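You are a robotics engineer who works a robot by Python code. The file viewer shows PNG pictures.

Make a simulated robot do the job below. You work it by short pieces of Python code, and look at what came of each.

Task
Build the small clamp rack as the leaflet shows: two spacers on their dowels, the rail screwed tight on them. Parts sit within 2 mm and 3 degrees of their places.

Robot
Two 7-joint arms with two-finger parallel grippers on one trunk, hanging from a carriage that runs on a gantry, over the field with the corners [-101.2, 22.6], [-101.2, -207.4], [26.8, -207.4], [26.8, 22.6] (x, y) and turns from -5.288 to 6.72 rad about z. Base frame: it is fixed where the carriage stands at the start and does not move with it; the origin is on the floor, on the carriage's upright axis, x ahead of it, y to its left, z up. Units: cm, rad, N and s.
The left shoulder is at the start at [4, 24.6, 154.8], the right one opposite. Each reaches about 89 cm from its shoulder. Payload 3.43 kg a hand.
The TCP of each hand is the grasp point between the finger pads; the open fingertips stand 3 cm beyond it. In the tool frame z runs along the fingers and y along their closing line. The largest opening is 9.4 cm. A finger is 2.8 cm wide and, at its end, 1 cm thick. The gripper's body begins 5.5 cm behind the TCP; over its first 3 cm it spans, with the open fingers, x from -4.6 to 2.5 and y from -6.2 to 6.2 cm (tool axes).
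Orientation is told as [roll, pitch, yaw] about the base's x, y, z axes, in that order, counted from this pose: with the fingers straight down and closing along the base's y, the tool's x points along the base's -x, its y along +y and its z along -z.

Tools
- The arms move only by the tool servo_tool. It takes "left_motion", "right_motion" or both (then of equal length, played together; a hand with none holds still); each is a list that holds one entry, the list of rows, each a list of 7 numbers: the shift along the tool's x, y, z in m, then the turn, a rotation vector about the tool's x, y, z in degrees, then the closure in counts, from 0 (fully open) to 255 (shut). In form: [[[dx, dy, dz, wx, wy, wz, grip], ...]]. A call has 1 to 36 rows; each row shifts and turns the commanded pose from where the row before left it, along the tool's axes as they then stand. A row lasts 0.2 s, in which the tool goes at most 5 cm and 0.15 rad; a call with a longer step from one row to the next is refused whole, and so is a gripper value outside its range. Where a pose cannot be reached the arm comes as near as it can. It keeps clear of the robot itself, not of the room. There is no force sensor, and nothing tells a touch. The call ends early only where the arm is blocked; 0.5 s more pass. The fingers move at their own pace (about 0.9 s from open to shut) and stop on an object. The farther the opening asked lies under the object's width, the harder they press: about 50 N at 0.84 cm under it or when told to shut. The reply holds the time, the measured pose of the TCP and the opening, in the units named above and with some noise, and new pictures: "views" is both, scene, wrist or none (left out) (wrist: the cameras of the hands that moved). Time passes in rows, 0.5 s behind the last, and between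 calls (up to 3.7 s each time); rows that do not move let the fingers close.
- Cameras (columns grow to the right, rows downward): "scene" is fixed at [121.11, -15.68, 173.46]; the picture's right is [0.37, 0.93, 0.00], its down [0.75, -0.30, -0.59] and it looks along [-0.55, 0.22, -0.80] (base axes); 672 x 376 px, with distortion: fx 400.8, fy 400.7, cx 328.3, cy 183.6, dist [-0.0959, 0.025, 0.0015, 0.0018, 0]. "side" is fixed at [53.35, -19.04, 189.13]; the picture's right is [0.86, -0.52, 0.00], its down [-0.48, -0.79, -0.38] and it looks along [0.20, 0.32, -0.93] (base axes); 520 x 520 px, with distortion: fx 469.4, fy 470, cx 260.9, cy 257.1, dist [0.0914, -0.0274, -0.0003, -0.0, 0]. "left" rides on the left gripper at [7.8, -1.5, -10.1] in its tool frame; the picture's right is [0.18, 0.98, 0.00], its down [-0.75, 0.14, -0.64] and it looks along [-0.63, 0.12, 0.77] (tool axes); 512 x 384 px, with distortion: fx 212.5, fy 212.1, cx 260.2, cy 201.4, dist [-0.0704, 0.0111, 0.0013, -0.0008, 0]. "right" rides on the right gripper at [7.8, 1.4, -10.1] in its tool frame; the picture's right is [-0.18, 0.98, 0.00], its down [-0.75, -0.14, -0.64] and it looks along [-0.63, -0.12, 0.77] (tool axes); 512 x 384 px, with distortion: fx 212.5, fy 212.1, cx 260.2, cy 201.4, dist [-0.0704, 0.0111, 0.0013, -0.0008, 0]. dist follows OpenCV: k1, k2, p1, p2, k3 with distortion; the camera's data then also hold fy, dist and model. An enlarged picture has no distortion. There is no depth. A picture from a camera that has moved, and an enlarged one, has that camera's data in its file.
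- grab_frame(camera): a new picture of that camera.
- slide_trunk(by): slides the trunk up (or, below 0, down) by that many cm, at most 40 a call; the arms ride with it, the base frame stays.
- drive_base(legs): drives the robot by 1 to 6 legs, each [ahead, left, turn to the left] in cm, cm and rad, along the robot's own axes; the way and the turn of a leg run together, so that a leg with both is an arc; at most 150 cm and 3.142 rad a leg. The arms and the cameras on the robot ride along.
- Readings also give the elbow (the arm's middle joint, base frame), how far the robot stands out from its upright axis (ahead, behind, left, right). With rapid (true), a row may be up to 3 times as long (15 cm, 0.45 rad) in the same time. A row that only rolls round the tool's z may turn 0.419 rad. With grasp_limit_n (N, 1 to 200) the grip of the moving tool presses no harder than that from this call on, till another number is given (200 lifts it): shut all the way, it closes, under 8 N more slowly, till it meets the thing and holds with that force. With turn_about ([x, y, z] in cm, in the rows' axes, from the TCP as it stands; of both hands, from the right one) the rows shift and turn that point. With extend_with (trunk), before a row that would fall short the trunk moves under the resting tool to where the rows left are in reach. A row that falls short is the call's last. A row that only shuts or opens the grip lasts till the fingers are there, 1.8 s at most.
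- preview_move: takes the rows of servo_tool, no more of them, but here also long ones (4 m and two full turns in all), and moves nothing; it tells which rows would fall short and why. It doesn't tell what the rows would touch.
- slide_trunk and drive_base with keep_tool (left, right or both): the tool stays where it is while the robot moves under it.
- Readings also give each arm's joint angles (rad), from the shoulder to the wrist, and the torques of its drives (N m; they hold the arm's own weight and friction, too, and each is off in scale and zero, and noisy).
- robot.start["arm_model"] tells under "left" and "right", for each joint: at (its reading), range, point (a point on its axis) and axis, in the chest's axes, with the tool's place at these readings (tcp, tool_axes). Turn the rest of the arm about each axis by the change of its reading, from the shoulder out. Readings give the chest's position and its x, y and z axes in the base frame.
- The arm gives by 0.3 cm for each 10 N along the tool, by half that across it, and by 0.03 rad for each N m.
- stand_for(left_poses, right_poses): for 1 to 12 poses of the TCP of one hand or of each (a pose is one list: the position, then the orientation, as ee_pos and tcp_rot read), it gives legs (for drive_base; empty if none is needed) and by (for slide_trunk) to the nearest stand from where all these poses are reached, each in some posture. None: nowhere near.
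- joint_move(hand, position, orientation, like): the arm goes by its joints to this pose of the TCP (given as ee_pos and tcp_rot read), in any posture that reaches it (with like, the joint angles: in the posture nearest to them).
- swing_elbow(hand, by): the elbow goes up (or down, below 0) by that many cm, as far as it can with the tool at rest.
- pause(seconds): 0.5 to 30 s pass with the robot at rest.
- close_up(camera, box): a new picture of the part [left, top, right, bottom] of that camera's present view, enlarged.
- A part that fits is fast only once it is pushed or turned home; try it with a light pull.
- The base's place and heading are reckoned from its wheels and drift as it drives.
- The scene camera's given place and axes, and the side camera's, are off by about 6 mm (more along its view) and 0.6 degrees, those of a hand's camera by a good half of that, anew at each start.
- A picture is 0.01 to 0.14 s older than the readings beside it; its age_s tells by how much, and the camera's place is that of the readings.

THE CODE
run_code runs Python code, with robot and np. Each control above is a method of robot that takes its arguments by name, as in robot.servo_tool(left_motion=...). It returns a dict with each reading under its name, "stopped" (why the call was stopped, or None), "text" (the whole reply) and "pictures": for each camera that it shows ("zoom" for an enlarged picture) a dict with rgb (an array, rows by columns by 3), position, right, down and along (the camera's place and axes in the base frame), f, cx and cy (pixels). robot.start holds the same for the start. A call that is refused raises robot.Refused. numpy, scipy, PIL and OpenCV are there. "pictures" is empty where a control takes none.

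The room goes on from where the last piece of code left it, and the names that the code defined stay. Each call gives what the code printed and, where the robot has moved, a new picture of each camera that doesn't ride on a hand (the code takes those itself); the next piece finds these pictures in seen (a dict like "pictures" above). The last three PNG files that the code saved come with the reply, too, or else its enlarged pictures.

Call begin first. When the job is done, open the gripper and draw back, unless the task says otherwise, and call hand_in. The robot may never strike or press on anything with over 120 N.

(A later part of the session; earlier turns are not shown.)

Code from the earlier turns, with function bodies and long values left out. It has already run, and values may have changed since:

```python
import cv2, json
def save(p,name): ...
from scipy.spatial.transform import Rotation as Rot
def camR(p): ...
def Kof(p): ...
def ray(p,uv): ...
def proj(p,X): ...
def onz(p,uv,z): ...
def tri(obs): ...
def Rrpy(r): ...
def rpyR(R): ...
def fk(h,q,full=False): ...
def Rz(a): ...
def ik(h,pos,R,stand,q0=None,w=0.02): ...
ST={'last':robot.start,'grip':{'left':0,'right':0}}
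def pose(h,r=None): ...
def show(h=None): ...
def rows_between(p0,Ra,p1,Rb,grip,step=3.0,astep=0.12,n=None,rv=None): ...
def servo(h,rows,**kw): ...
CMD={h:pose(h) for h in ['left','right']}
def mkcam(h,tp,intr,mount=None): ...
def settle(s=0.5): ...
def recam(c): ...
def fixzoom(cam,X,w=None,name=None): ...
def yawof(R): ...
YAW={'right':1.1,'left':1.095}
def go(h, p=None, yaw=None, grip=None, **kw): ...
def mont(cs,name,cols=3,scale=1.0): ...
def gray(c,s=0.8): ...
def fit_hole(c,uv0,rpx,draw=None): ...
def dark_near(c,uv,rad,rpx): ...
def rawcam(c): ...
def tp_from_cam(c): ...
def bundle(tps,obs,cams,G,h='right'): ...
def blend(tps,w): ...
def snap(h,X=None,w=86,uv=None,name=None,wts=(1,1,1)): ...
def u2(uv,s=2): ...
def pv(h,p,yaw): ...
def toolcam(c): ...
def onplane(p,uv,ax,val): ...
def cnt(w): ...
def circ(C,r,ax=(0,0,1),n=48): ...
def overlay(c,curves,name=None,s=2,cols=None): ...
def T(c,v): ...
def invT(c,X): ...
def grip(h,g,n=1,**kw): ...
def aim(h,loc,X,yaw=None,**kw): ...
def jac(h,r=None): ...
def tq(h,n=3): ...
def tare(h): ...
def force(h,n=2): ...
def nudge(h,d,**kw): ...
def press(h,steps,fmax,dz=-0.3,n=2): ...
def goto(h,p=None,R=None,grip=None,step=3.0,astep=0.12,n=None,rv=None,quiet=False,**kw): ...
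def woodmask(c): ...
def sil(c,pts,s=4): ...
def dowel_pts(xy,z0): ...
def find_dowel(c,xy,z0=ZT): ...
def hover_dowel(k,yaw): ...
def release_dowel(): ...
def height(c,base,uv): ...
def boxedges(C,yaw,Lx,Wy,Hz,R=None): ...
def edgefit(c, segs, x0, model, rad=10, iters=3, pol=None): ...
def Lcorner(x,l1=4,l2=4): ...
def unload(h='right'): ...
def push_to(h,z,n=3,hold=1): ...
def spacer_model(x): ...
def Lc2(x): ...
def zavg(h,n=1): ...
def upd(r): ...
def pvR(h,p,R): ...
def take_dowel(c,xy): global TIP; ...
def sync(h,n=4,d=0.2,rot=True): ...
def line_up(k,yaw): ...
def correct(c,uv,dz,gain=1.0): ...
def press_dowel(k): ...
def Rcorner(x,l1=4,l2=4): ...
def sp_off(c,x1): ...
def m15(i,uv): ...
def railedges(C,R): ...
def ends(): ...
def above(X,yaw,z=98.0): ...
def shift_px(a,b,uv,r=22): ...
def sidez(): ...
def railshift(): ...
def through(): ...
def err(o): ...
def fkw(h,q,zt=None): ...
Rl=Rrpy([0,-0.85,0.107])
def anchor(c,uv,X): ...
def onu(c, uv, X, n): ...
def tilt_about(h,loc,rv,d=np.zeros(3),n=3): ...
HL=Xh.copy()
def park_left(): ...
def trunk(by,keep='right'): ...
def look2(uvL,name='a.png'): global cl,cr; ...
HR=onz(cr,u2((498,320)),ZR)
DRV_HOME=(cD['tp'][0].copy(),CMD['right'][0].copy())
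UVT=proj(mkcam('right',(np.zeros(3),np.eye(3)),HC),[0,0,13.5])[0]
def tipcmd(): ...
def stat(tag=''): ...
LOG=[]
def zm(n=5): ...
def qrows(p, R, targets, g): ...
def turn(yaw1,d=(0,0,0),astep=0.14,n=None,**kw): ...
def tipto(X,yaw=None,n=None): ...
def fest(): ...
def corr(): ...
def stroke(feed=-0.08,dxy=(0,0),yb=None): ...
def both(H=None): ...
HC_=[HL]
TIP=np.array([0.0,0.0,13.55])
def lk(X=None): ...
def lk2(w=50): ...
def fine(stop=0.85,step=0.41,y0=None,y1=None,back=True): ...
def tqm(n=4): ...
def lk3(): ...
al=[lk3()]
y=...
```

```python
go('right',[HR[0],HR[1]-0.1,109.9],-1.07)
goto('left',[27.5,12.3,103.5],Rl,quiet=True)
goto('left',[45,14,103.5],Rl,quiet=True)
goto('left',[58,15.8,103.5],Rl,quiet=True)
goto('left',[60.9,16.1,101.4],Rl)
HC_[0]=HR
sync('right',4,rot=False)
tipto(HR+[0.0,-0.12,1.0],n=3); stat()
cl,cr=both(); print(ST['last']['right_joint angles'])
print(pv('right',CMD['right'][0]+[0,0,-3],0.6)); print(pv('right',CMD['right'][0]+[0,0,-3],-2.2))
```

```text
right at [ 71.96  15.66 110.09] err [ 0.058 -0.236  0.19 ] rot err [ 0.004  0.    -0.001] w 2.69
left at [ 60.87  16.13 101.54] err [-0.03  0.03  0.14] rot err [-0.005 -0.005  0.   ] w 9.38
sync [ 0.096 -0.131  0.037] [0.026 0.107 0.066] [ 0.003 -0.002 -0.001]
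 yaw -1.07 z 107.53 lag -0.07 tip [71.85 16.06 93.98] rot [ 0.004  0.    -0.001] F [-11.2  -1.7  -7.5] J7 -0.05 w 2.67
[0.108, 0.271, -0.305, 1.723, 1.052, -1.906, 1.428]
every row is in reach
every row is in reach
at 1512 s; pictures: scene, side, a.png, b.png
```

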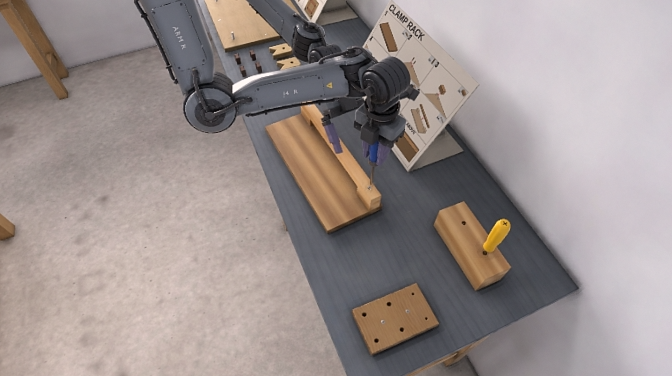

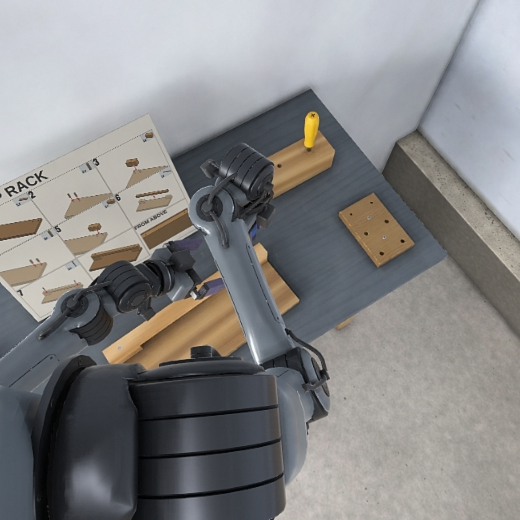

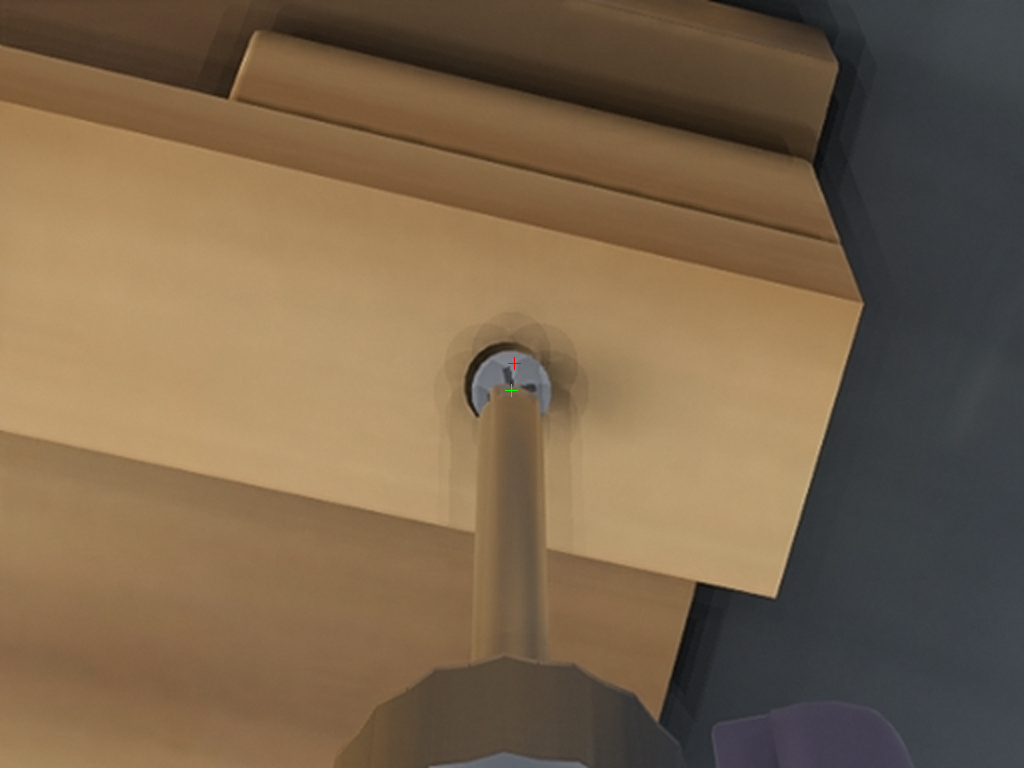

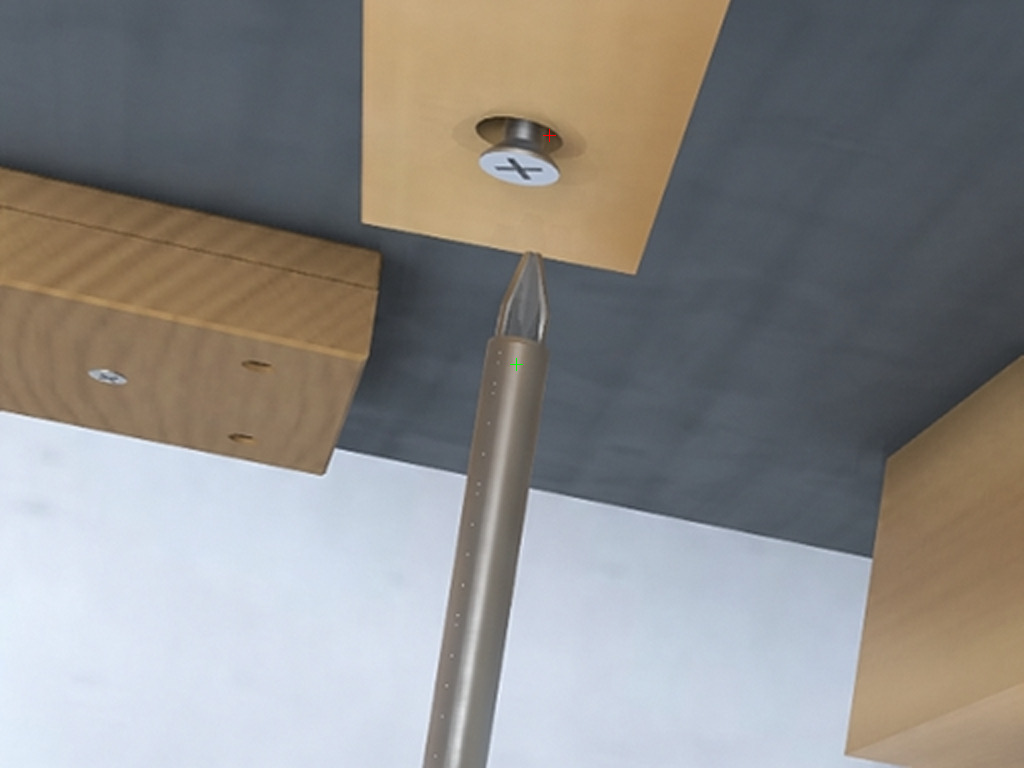

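```python
turn(-1.33,[0.07,-0.24,-0.3],n=3); stat(); tare('right'); ims=[lk()]
for dz in [-0.35,-0.3,-0.3,-0.3]:
    turn(-1.33,[0,0,dz],n=2); stat(); ims.append(lk())
mont(ims,'a.png',cols=5)
cr=snap('right',uv=UVT); overlay(cr,[[HR],[T(cr,TIP)]],'b.png')
```

```text
yaw -1.33 z 107.25 lag -0.05 tip [71.91 15.64 93.7 ] rot [ 0.003  0.001 -0.006] F [-13.6  -4.3  -5.8] J7 -0.07 w 2.67
 yaw -1.33 z 106.94 lag -0.01 tip [71.95 15.74 93.39] rot [ 0.003 -0.001 -0.004] F [ 0.7 -0.2  1.2] J7 -0.09 w 2.67
 yaw -1.33 z 106.71 lag 0.06 tip [72.   15.71 93.16] rot [ 0.003 -0.001 -0.004] F [ 0.  -2.1  0.5] J7 -0.05 w 2.67
 yaw -1.33 z 106.59 lag 0.24 tip [71.99 15.81 93.04] rot [ 0.001  0.    -0.004] F [-0.8 -2.7  5.8] J7 -0.1 w 2.67
 yaw -1.33 z 106.57 lag 0.52 tip [71.94 15.8  93.02] rot [ 0.002  0.007 -0.005] F [-1.9 -4.1 14.6] J7 -0.09 w 2.67
at 1517 s; pictures: scene, side, a.png, b.png
```

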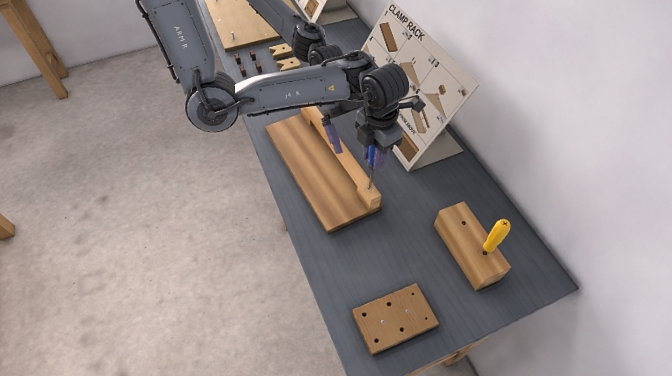

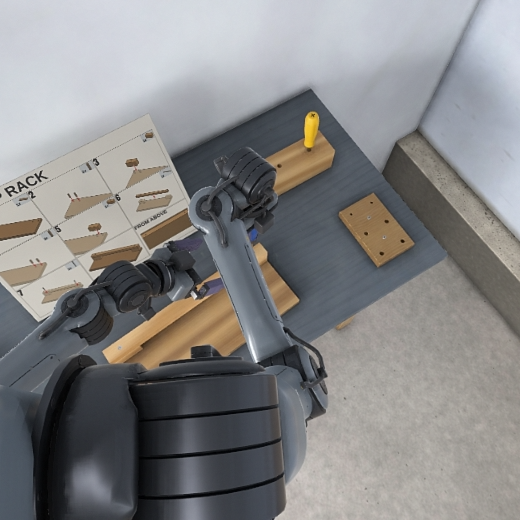

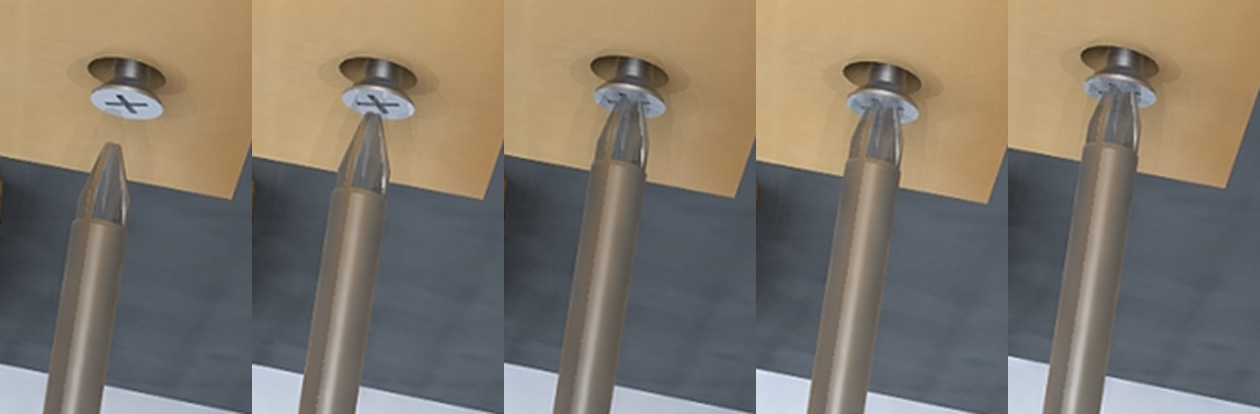

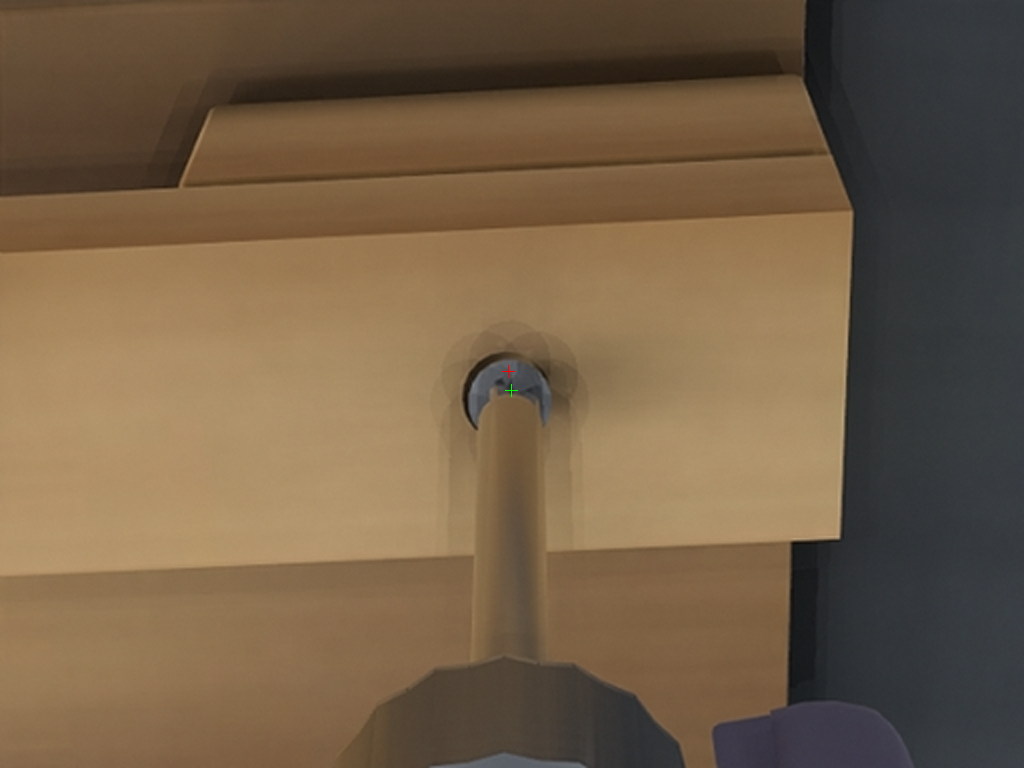

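```python
FT=33.
turn(-1.33,[-0.08,-0.06,-0.65],n=3); stat()
YA,YB=0.5,-2.0
ims=[]
for i in range(3):
    stroke(feed=-0.07); ims.append(lk2())
    if LOG[-1][2]>0.7: print('torque up'); break
mont(ims,'a.png',cols=5,scale=2)
```

```text
yaw -1.33 z 106.57 lag 1.17 tip [71.95 15.82 93.02] rot [-0.     0.009 -0.005] F [-0.  -1.1 26.8] J7 -0.02 w 2.67
back yaw 0.50 z 106.58 lag 1.31 tip [71.85 15.92 93.03] rot [-0.001  0.005 -0.009] F [ 3. -1. 29.] J7 -0.14 w 2.67
fwd  yaw -2.00 z 106.48 lag 1.34 tip [72.07 15.82 92.93] rot [-0.004  0.008  0.014] F [ 1.2 -1.2 30.9] J7 0.4 w 2.67
back yaw 0.50 z 106.34 lag 1.22 tip [71.85 15.86 92.79] rot [-0.002  0.012 -0.003] F [ 3.9 -1.1 28.3] J7 -0.09 w 2.67
fwd  yaw -2.00 z 106.37 lag 1.41 tip [72.03 15.69 92.82] rot [0.001 0.007 0.015] F [-1.  -3.8 35.2] J7 0.42 w 2.67
back yaw 0.50 z 106.44 lag 1.40 tip [71.98 15.78 92.89] rot [-0.004  0.01  -0.004] F [ 6.3  0.9 30.6] J7 -0.07 w 2.67
fwd  yaw -2.00 z 106.35 lag 1.38 tip [72.06 15.84 92.8 ] rot [-0.003  0.007  0.016] F [-0.4 -2.5 32.5] J7 0.46 w 2.67
at 1541 s; pictures: scene, side, a.png
```

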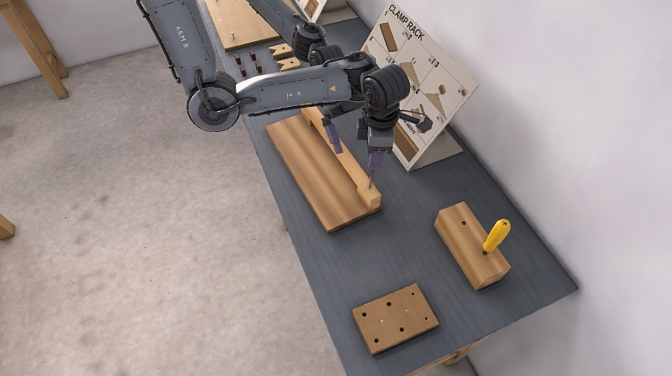

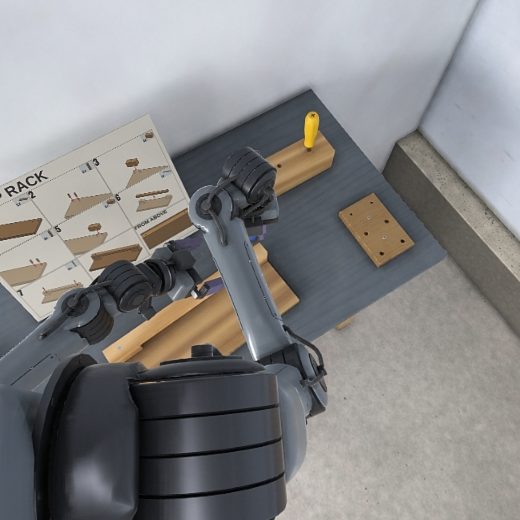

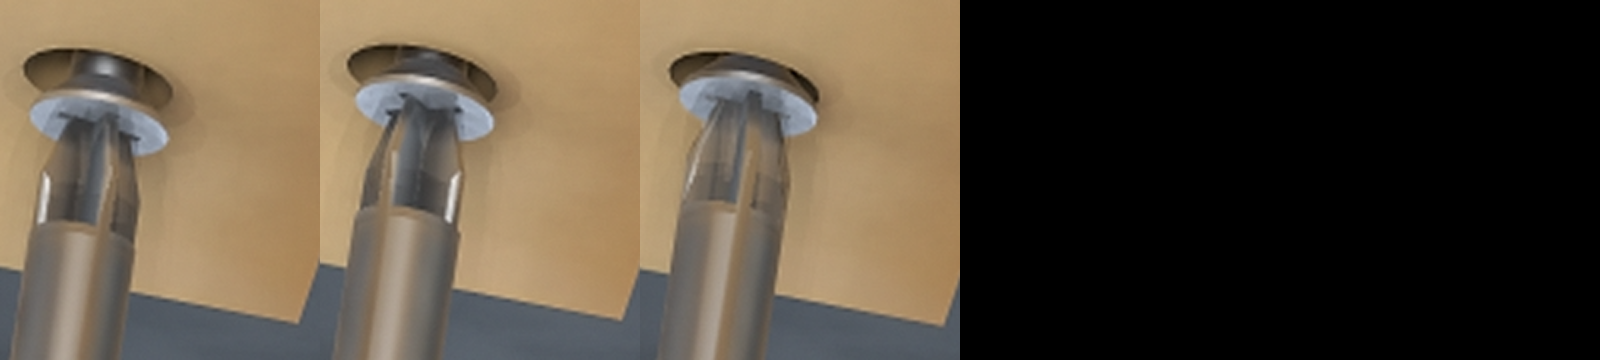

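```python
FT=35.
def lk2(w=50):
    c=snap('left',HC_[0]+[0,0,0.5],w=w); return c['rgb'][82:262,146:306]
al=[]
for i in range(4):
    hit,ims=fine(stop=0.72,step=0.42 if i==0 else 0.28); al+=ims
    if hit: print('torque up'); break
mont(al[-18:],'a.png',cols=6,scale=1.3)
```

```text
back yaw 0.50 z 106.25 lag 1.31 tip [71.96 15.87 92.7 ] rot [-0.001  0.005 -0.006] F [ 6.4  1.1 29.6] J7 -0.08 w 2.67
  f  yaw 0.08 z 106.25 lag 1.35 tip [72.05 15.84 92.7 ] rot [0.    0.008 0.012] F [ 7.4  1.7 30.4] J7 0.45 w 2.67
  f  yaw -0.34 z 106.24 lag 1.38 tip [72.09 15.82 92.69] rot [0.002 0.006 0.019] F [ 3.9 -1.4 30.8] J7 0.38 w 2.67
  f  yaw -0.76 z 106.23 lag 1.40 tip [72.1  15.81 92.68] rot [-0.001  0.004  0.017] F [ 3.  -1.7 34.6] J7 0.32 w 2.67
  f  yaw -1.18 z 106.22 lag 1.40 tip [72.03 15.83 92.67] rot [-0.003  0.007  0.014] F [ 0.7 -3.6 34.6] J7 0.39 w 2.67
  f  yaw -1.60 z 106.21 lag 1.40 tip [72.03 15.81 92.66] rot [-0.005  0.006  0.012] F [-1.8 -6.2 38.3] J7 0.53 w 2.67
  f  yaw -2.00 z 106.29 lag 1.47 tip [71.96 15.74 92.74] rot [-0.007  0.011  0.017] F [-0.3 -3.2 36.8] J7 0.54 w 2.67
back yaw 0.50 z 106.27 lag 1.39 tip [72.01 15.92 92.72] rot [-0.     0.013 -0.007] F [ 7.   0.8 29.3] J7 -0.02 w 2.67
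  f  yaw 0.22 z 106.31 lag 1.47 tip [71.93 15.91 92.76] rot [0.005 0.007 0.011] F [ 6.4  1.7 29.7] J7 0.47 w 2.67
  f  yaw -0.06 z 106.21 lag 1.40 tip [71.97 15.99 92.66] rot [0.003 0.008 0.016] F [ 6.2 -0.3 30.9] J7 0.54 w 2.67
  f  yaw -0.34 z 106.32 lag 1.54 tip [71.97 15.87 92.77] rot [0.002 0.002 0.015] F [ 5.4  0.3 33. ] J7 0.49 w 2.67
  f  yaw -0.62 z 106.35 lag 1.58 tip [72.   15.82 92.8 ] rot [0.001 0.009 0.015] F [ 4.8 -0.4 33.6] J7 0.5 w 2.67
  f  yaw -0.90 z 106.34 lag 1.57 tip [72.03 15.79 92.79] rot [0.001 0.007 0.019] F [ 4.2 -1.9 33.9] J7 0.57 w 2.67
  f  yaw -1.18 z 106.34 lag 1.57 tip [72.05 15.78 92.79] rot [-0.006  0.009  0.013] F [ 3.6  0.4 30.6] J7 0.43 w 2.67
  f  yaw -1.46 z 106.33 lag 1.58 tip [72.05 15.78 92.78] rot [-0.     0.003  0.021] F [ 2.8 -1.1 32.2] J7 0.55 w 2.67
  f  yaw -1.74 z 106.32 lag 1.58 tip [72.03 15.78 92.77] rot [-0.006  0.009  0.03 ] F [ 1.  -1.9 36.1] J7 0.56 w 2.67
torque up
at 1561 s; pictures: scene, side, a.png
```

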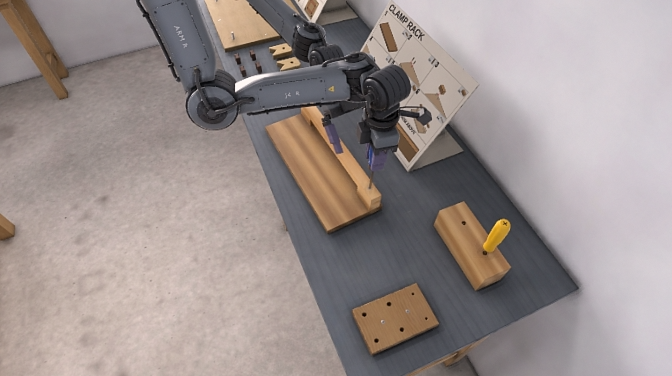

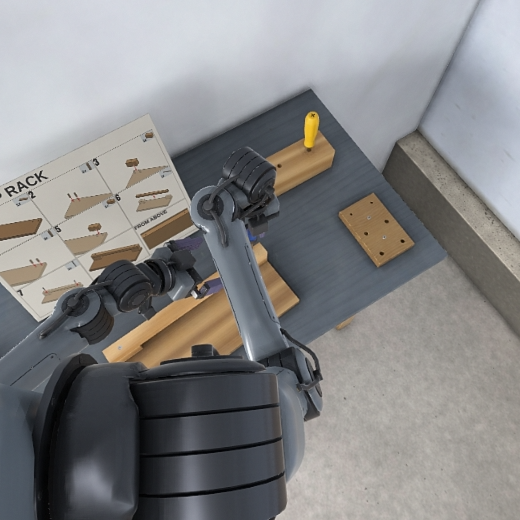

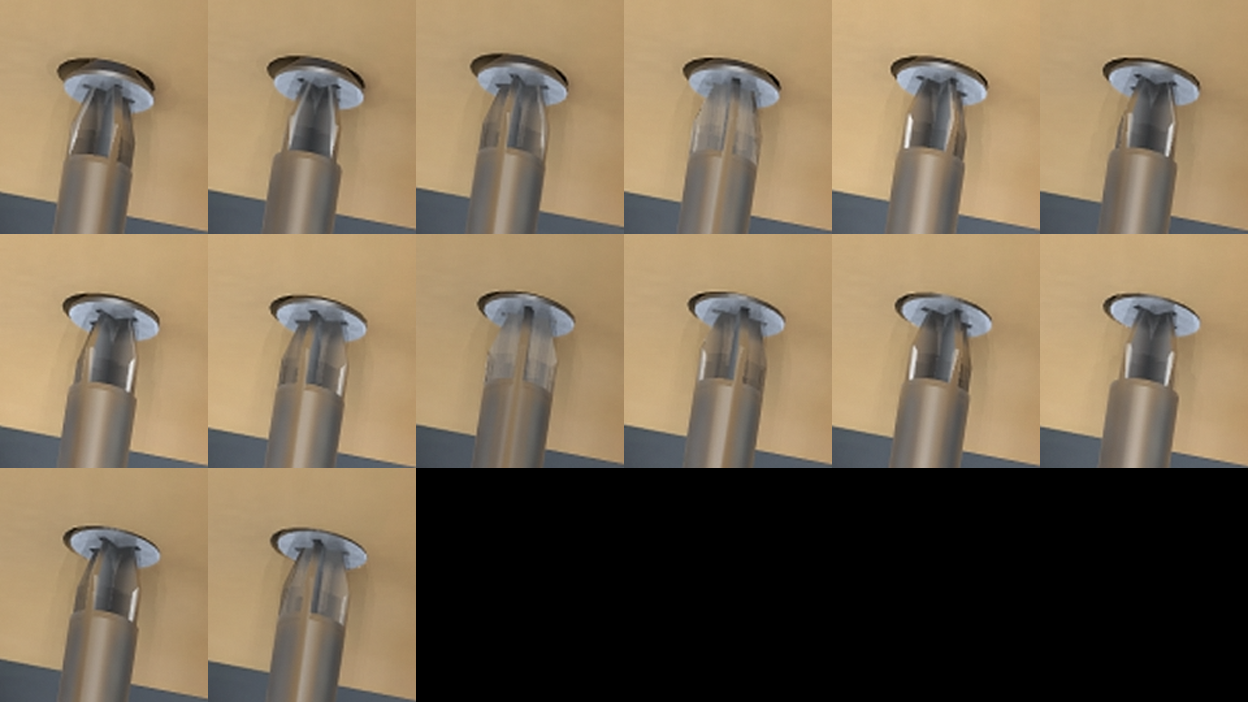

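```python
FT=40.
def lk3():
    c=snap('left',HC_[0]+[0,0,0.5],w=50); return cv2.resize(c['rgb'][105:215,176:286],None,fx=2.2,fy=2.2,interpolation=cv2.INTER_CUBIC)
turn(0.3,[-0.05,0.0,corr()]); stat('back')
al=[lk3()]
y=0.3
for i in range(14):
    y-=0.125; turn(y,[0,0,0.2*corr()]); stat('  f '); j7=ST['last']['right_joint torques'][6]; al.append(lk3())
    er=Rot.from_matrix(pose('right')[1]@CMD['right'][1].T).as_rotvec()[2]
    if j7>1.1 or er>0.042: break
mont(al,'a.png',cols=5)
```

```text
back yaw 0.30 z 106.24 lag 1.56 tip [71.83 15.83 92.69] rot [-0.001  0.011 -0.006] F [ 6.4  0.2 32.4] J7 -0.06 w 2.67
  f  yaw 0.17 z 106.24 lag 1.59 tip [71.89 15.88 92.69] rot [0.    0.004 0.   ] F [ 2.9 -0.9 35.3] J7 -0.09 w 2.67
  f  yaw 0.05 z 106.24 lag 1.60 tip [71.86 15.85 92.69] rot [-0.003  0.006 -0.001] F [ 4.7  0.2 35.2] J7 -0.03 w 2.67
  f  yaw -0.08 z 106.24 lag 1.61 tip [71.87 15.89 92.69] rot [0.001 0.009 0.032] F [ 3.5 -2.2 35.6] J7 0.78 w 2.67
  f  yaw -0.20 z 106.24 lag 1.62 tip [71.91 15.9  92.69] rot [0.001 0.008 0.028] F [ 4.7 -1.  34.2] J7 0.92 w 2.67
  f  yaw -0.33 z 106.24 lag 1.64 tip [71.92 15.85 92.69] rot [-0.002  0.003  0.035] F [ 3.3 -2.4 35.5] J7 0.89 w 2.67
  f  yaw -0.45 z 106.23 lag 1.64 tip [71.96 15.85 92.68] rot [-0.001  0.005  0.032] F [ 3.8 -2.  35.2] J7 1.03 w 2.67
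  f  yaw -0.57 z 106.19 lag 1.61 tip [72.   15.93 92.64] rot [-0.003  0.005  0.041] F [ 3.8 -2.6 35.5] J7 1.16 w 2.69
at 1568 s; pictures: scene, side, a.png
```

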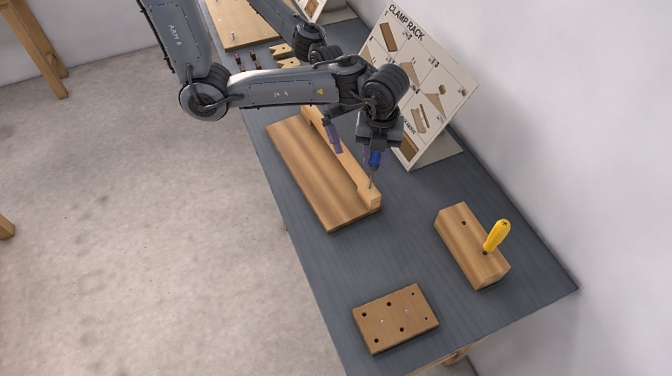

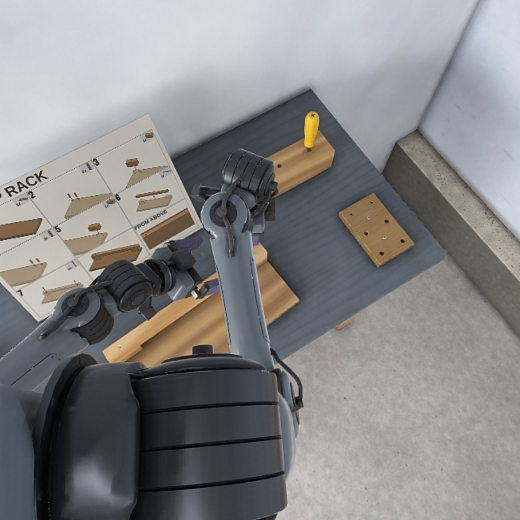

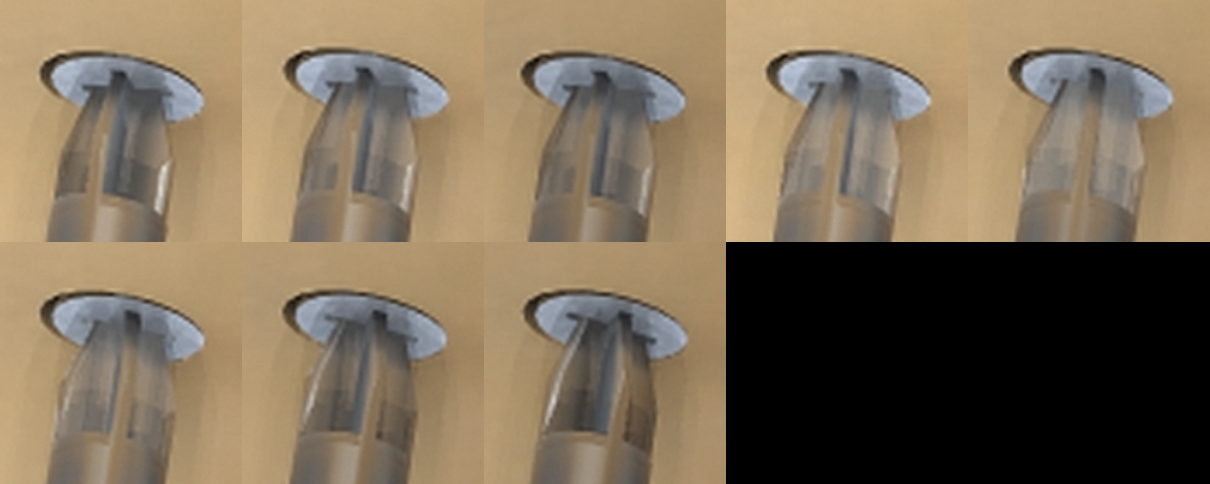

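```python
al=[]
for i in range(3):
    y-=0.09; turn(y,[0,0,-0.02]); stat('  f '); j7=ST['last']['right_joint torques'][6]; al.append(lk3())
    er=Rot.from_matrix(pose('right')[1]@CMD['right'][1].T).as_rotvec()[2]
    if j7>1.24 or er>0.046: break
tqm(3)
mont(al,'a.png',cols=4)
```

```text
f  yaw -0.66 z 106.19 lag 1.63 tip [72.03 15.92 92.64] rot [-0.004  0.001  0.037] F [ 3.1 -2.  36.3] J7 1.09 w 2.69
  f  yaw -0.75 z 106.19 lag 1.65 tip [72.02 15.92 92.64] rot [-0.006  0.003  0.043] F [ 2.7 -2.9 38.7] J7 1.17 w 2.69
  f  yaw -0.84 z 106.18 lag 1.66 tip [72.02 15.93 92.63] rot [-0.004  0.001  0.044] F [ 5.1  0.3 37.4] J7 1.14 w 2.69
J7 [1.23 0.8  1.13] yawerr [0.042 0.038 0.038] z 106.18 w 2.7
at 1571 s; pictures: scene, side, a.png
```

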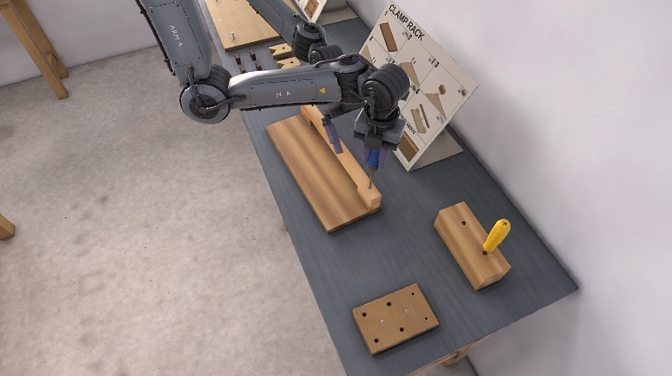

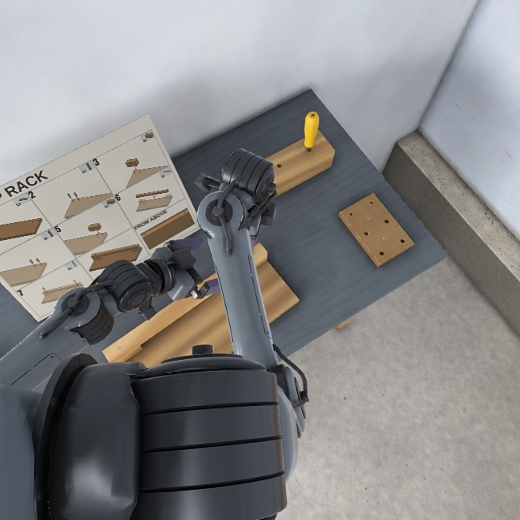

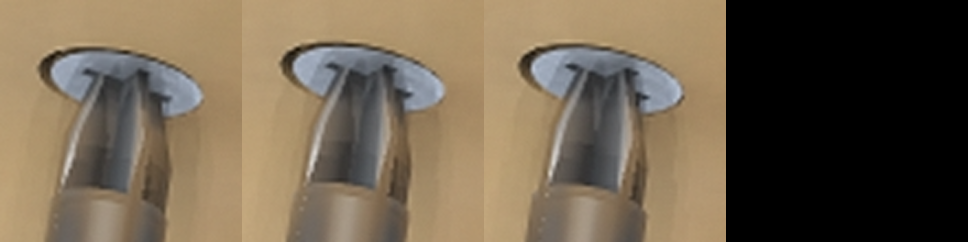

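```python
turn(-0.5); stat()
turn(-0.5,[0,0,1.7],n=5); stat()
turn(-0.5,[0,0,4.0],n=4); stat()
cl=snap('left',HR+[0,0,0.5],w=86,name='a.png')
cr=snap('right',HR,w=86,name='b.png')
print(CMD['right'][0],DRV_HOME)
```

```text
yaw -0.50 z 106.18 lag 1.66 tip [71.99 15.98 92.63] rot [ 0.001  0.004 -0.007] F [ 4.1  1.  34.8] J7 -0.06 w 2.7
 yaw -0.50 z 106.32 lag 0.10 tip [71.93 15.84 92.77] rot [ 0.011 -0.011 -0.007] F [7.5 4.7 0. ] J7 -0.08 w 2.69
 yaw -0.50 z 110.33 lag 0.11 tip [71.75 15.59 96.78] rot [ 0.005 -0.001 -0.004] F [ 3.5  1.5 -0.5] J7 -0.06 w 2.69
[ 71.847  15.571 110.22 ] (array([ 89.769,  31.956, 100.863]), array([ 89.79,  32.1 , 100.9 ]))
at 1575 s; pictures: scene, side, a.png, b.png
```

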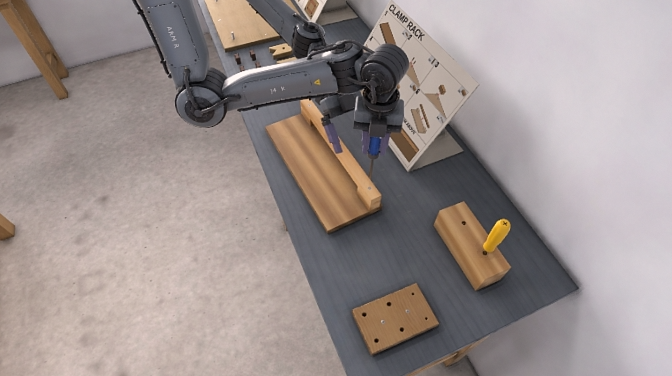

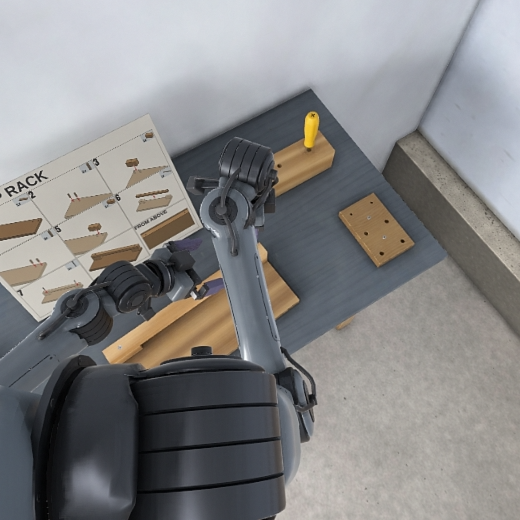

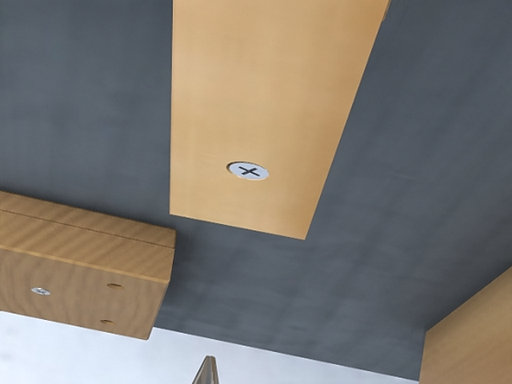

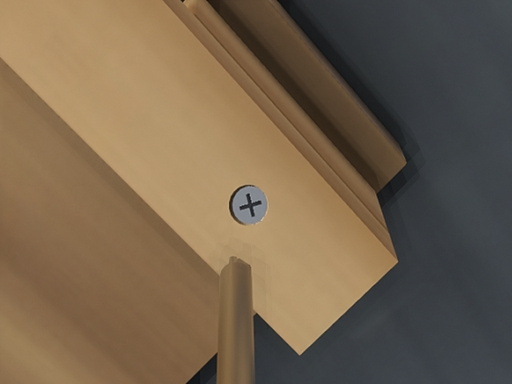

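```python
goto('left',[58,15.8,103.5],Rl,quiet=True)
goto('left',[45,14,103.5],Rl,quiet=True)
goto('left',[30,13,104],Rl,quiet=True)
park_left()
go('right',[72,16,111.3],0.0)
go('right',[80,19,111.3],0.0)
show()
print(pv('right',[89.8,32.05,108],0.0))
```

```text
left [20.82, 24.92, 111.4] [-0.054, -0.621, 1.025] w 0.02 q [-0.843, 0.07, -0.11, 2.417, 0.014, -0.953, 0.014] tq [-2.99, -0.25, -0.21, 8.11, 0.0, 0.58, -0.08]
t 1581.3 chest [26.25, -8.89, 154.77] base [26.15, -9.1, 1.095]
right at [ 71.95  15.95 111.39] err [-0.05 -0.05  0.09] rot err [ 0.004 -0.    -0.006] w 2.68
right at [ 79.97  18.93 111.41] err [-0.03 -0.07  0.11] rot err [ 0.004  0.001 -0.007] w 2.68
left [20.8, 24.89, 111.37] [-0.054, -0.619, 1.023] w 0.02 q [-0.843, 0.07, -0.112, 2.417, 0.017, -0.951, 0.01] tq [-2.3, 0.19, -0.06, 8.35, -0.17, 0.47, -0.01]
right [79.97, 18.93, 111.41] [0.004, 0.001, -0.007] w 2.68 q [0.236, 0.136, 0.066, 1.614, 0.398, -1.881, 0.625] tq [14.97, 3.75, -0.58, 9.93, 0.23, 0.08, -0.01]
t 1583.9 chest [26.24, -8.9, 154.77] base [26.15, -9.1, 1.095]
every row is in reach
at 1584 s; pictures: scene, side
```

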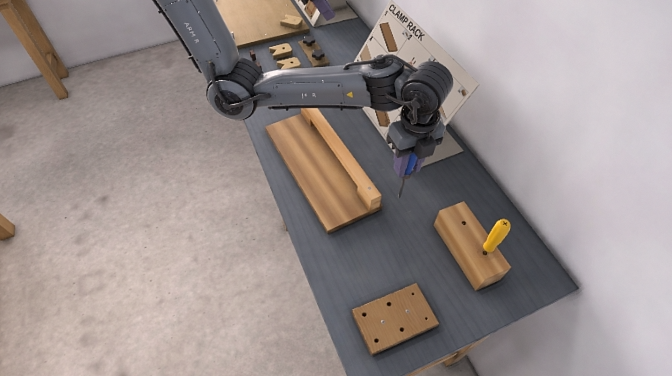

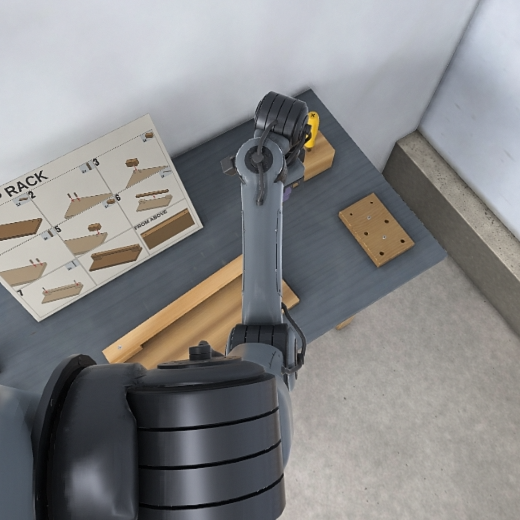

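```python
trunk(-4,'right'); YAW['right']=0.0
go('right',[86,24,111.0],0.0,quiet=True)
go('right',[89.8,32.05,109.0],0.0)
sync('right',4)
go('right',[89.8,32.05,109.0],0.0)
HD=np.array([89.8,32.05,92.7])
cr=snap('right',uv=UVT); overlay(cr,[[HD],[T(cr,TIP)]],'a.png'); CD1=cr
fixzoom('scene',HD+[0,0,1.5],70,'b.png'); fixzoom('side',HD+[0,0,1.5],70,'c.png')
```

```text
chest [26.32, -8.85, 150.86] [20.76, 24.76, 107.4] [79.88, 19.09, 111.3]
right at [ 89.73  31.96 109.05] err [-0.07 -0.09  0.05] rot err [0.004 0.    0.002] w 2.68
sync [-0.055 -0.057 -0.005] [0.085 0.075 0.035] [0.004 0.    0.002]
right at [ 89.77  32.15 109.02] err [-0.03  0.1   0.02] rot err [-0.003  0.002  0.003] w 2.68
at 1590 s; pictures: scene, side, a.png, b.png, c.png
```

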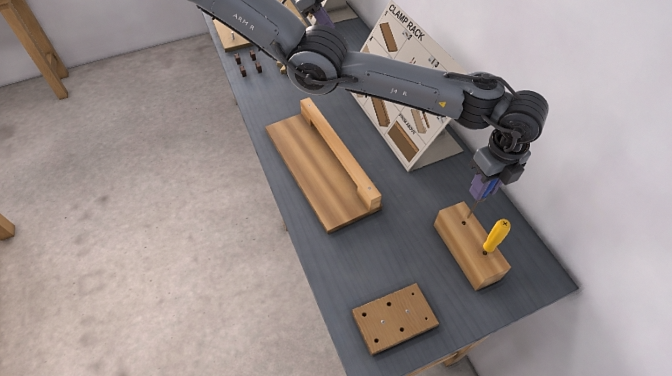

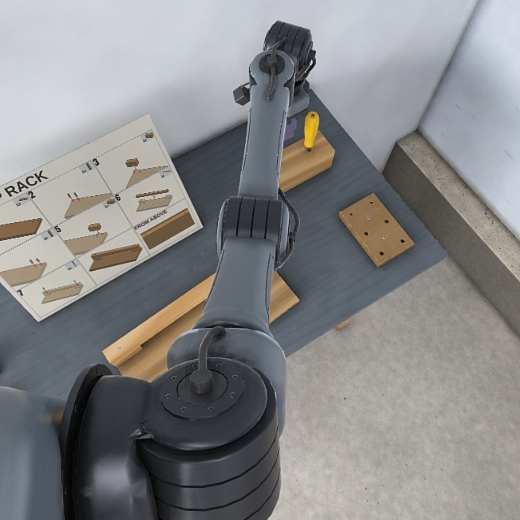

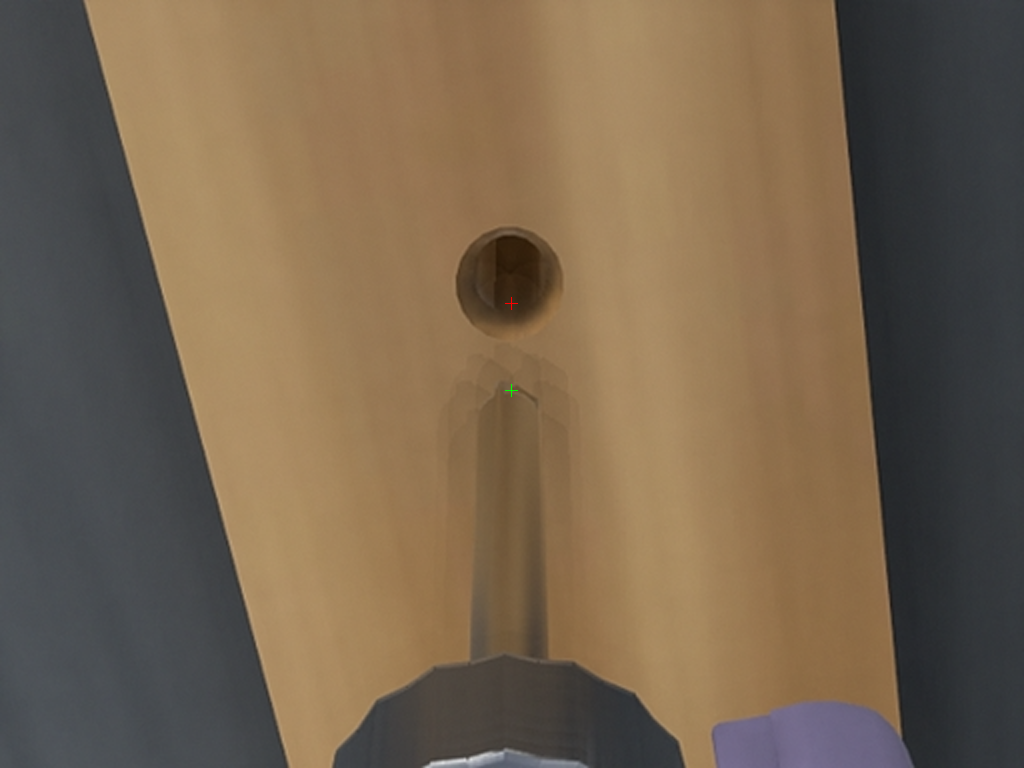

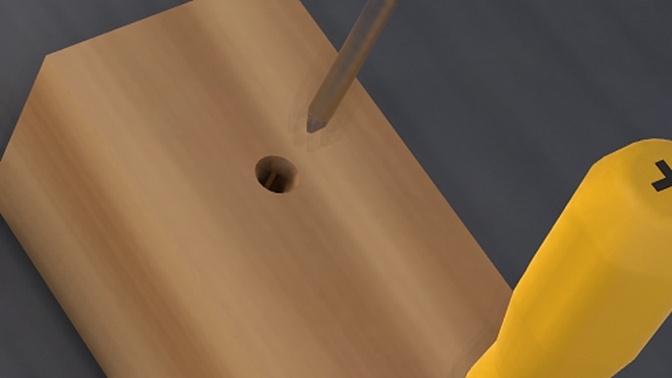

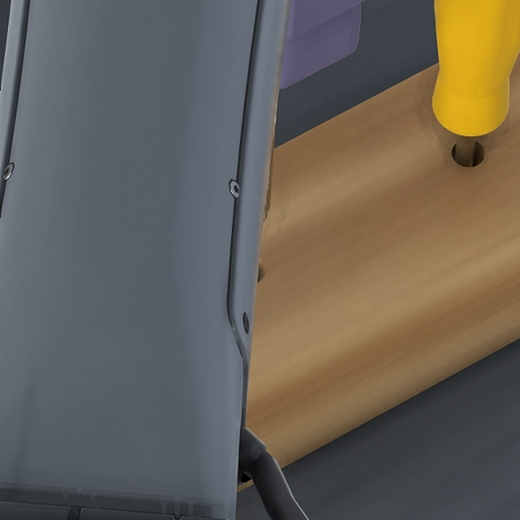

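```python
go('right',[89.57,32.05,106.8],0.0)
tare('right')
cr=snap('right',uv=UVT); overlay(cr,[[HD-[0.23,0,0]],[T(cr,TIP)]],'a.png')
fixzoom('scene',HD+[0,0,1.5],70,'b.png')
```

```text
right at [ 89.63  32.1  106.83] err [0.06 0.05 0.03] rot err [-0.003  0.002  0.003] w 2.68
at 1593 s; pictures: scene, side, a.png, b.png
```

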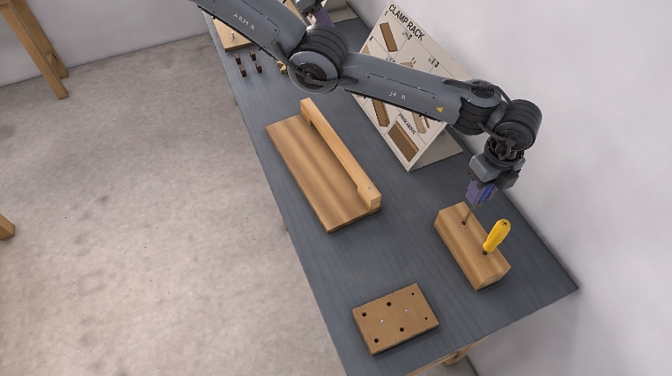

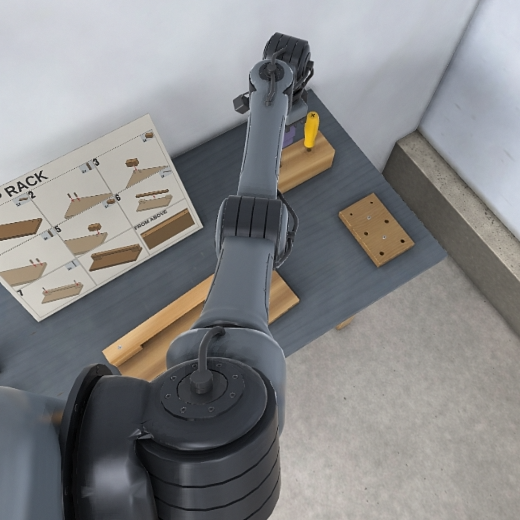

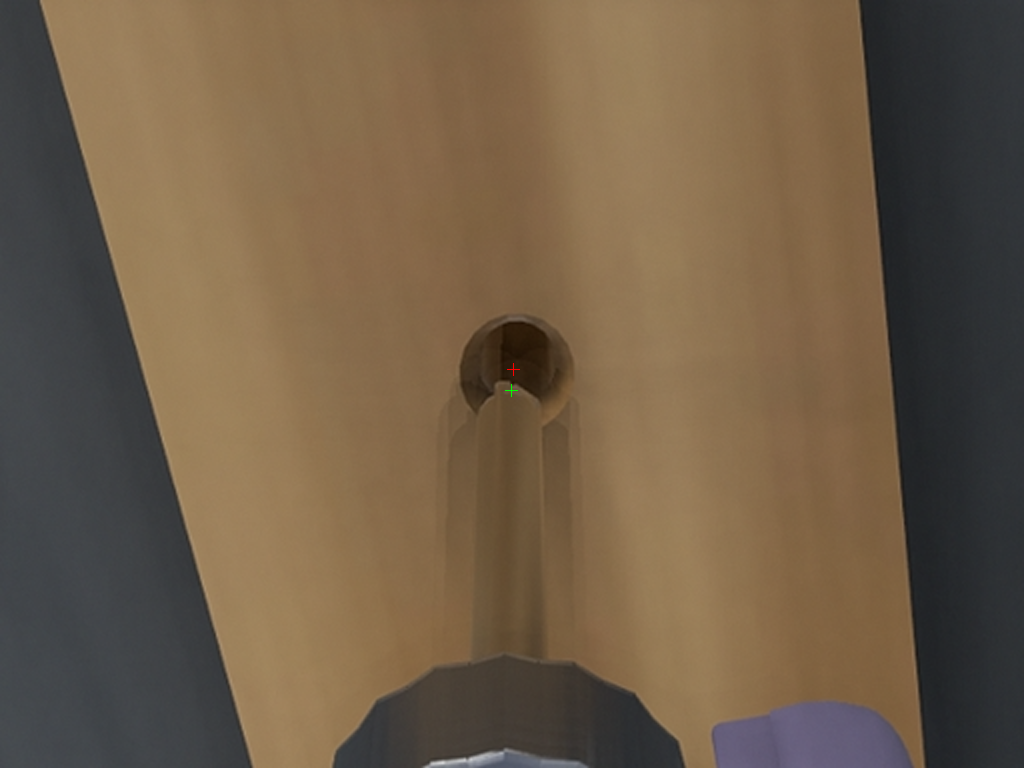

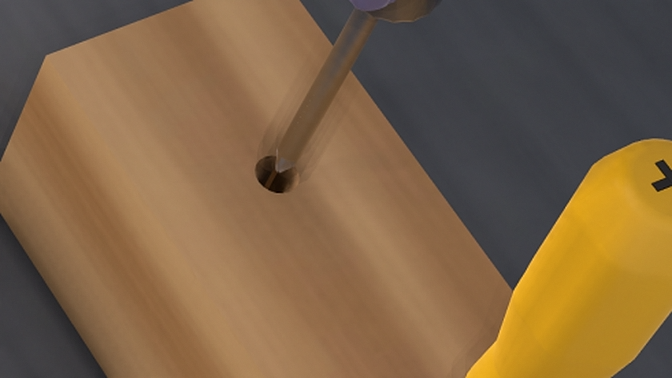

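```python
nudge('right',[0,0.06,-0.8],quiet=True)
for z in [105,104,103,102,101,100.5,100.2,99.95,99.7,99.5]:
    go('right',[89.57,32.11,z],0.0,quiet=True); F=force('right',1); p=pose('right')[0]
    print(z,p,F[:3].round(1))
    if p[2]-z>0.2 and F[2]>3.5: break
fixzoom('scene',HD+[0,0,5],120,'b.png'); c=snap('right',name='a.png')
```

```text
105 [ 89.62  32.14 104.95] [ 0.3 -0.3  0.1]
104 [ 89.53  32.08 104.01] [-0.2 -0.9 -0.2]
103 [ 89.58  32.19 103.  ] [-0.5 -1.4  0.7]
102 [ 89.43  32.17 102.12] [-0.6 -1.5  1.2]
101 [ 89.64  32.06 101.06] [ 0.7 -1.1  0.5]
100.5 [ 89.64  32.13 100.49] [ 1.2 -0.4  0.1]
100.2 [ 89.6   32.   100.28] [-1.  -0.4  0.8]
99.95 [ 89.48  32.01 100.04] [ 0.2 -0.5  2.4]
!! clock: 1602.3
left_ee_pos: [20.77, 24.78, 107.38]
left_tcp_rot: [-0.052, -0.619, 1.024]
left_grip_width: 0.02
left_joint angles: [-0.845, 0.059, -0.11, 2.421, 0.016, -0.955, 0.002]
left_joint torques: [-2.61, 0.03, -0.09, 8.37, -0.08, 0.48, -0.06]
left_elbow: [-5.93, -14.07, 125.87]
right_ee_pos: [89.48, 32.01, 100.04]
right_tcp_rot: [-0.004, -0.005, 0.001]
right_grip_width: 2.68
right_joint angles: [0.984, 0.171, 0.11, 0.218, 0.01, -1.211, 0.881]
right_joint torques: [23.74, 2.03, -1.67, 8.18, 0.19, -0.02, -0.04]
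right_elbow: [68.7, 6.74, 134.52]
right hand out of reach, approached as far as the arm can: row 1 (row 1: the arm is stretched; short by 0.3 cm and 0.0 rad)
right joints allow a turn about the tool's z of: [2.269, -4.014]
trunk travel left (down, up): [-74.0, 4.1]
robot x, y, heading: [26.15, -9.1, 1.095]
stands out: [70.9, 26.4, 31.8, 42.3]
chest position: [26.24, -8.87, 150.61]
chest axes: [[0.4582, 0.8889, 0.0001], [-0.8889, 0.4582, 0.0], [0.0, -0.0001, 1.0]]
Traceback (most recent call last):
  File "code152", line 3, in <module>
    go('right',[89.57,32.11,z],0.0,quiet=True); F=force('right',1); p=pose('right')[0]
    ~~^^^^^^^^^^^^^^^^^^^^^^^^^^^^^^^^^^^^^^^^
  File "code13", line 10, in go
    r=goto(h,p,Rb,grip=grip,rv=rv,**kw); YAW[h]=yaw; return r
  File "code29", line 12, in goto
    print('!!',r['text']); CMD[h]=(pm,Rm); YAW[h]=YAW[h]+((rpyR(Rm)[2]-YAW[h]+np.pi)%(2*np.pi)-np.pi); raise RuntimeError('move fell short')
                                                                                                       ^^^^^^^^^^^^^^^^^^^^^^^^^^^^^^^^^^^^^
RuntimeError: move fell short
at 1602 s; pictures: scene, side
```

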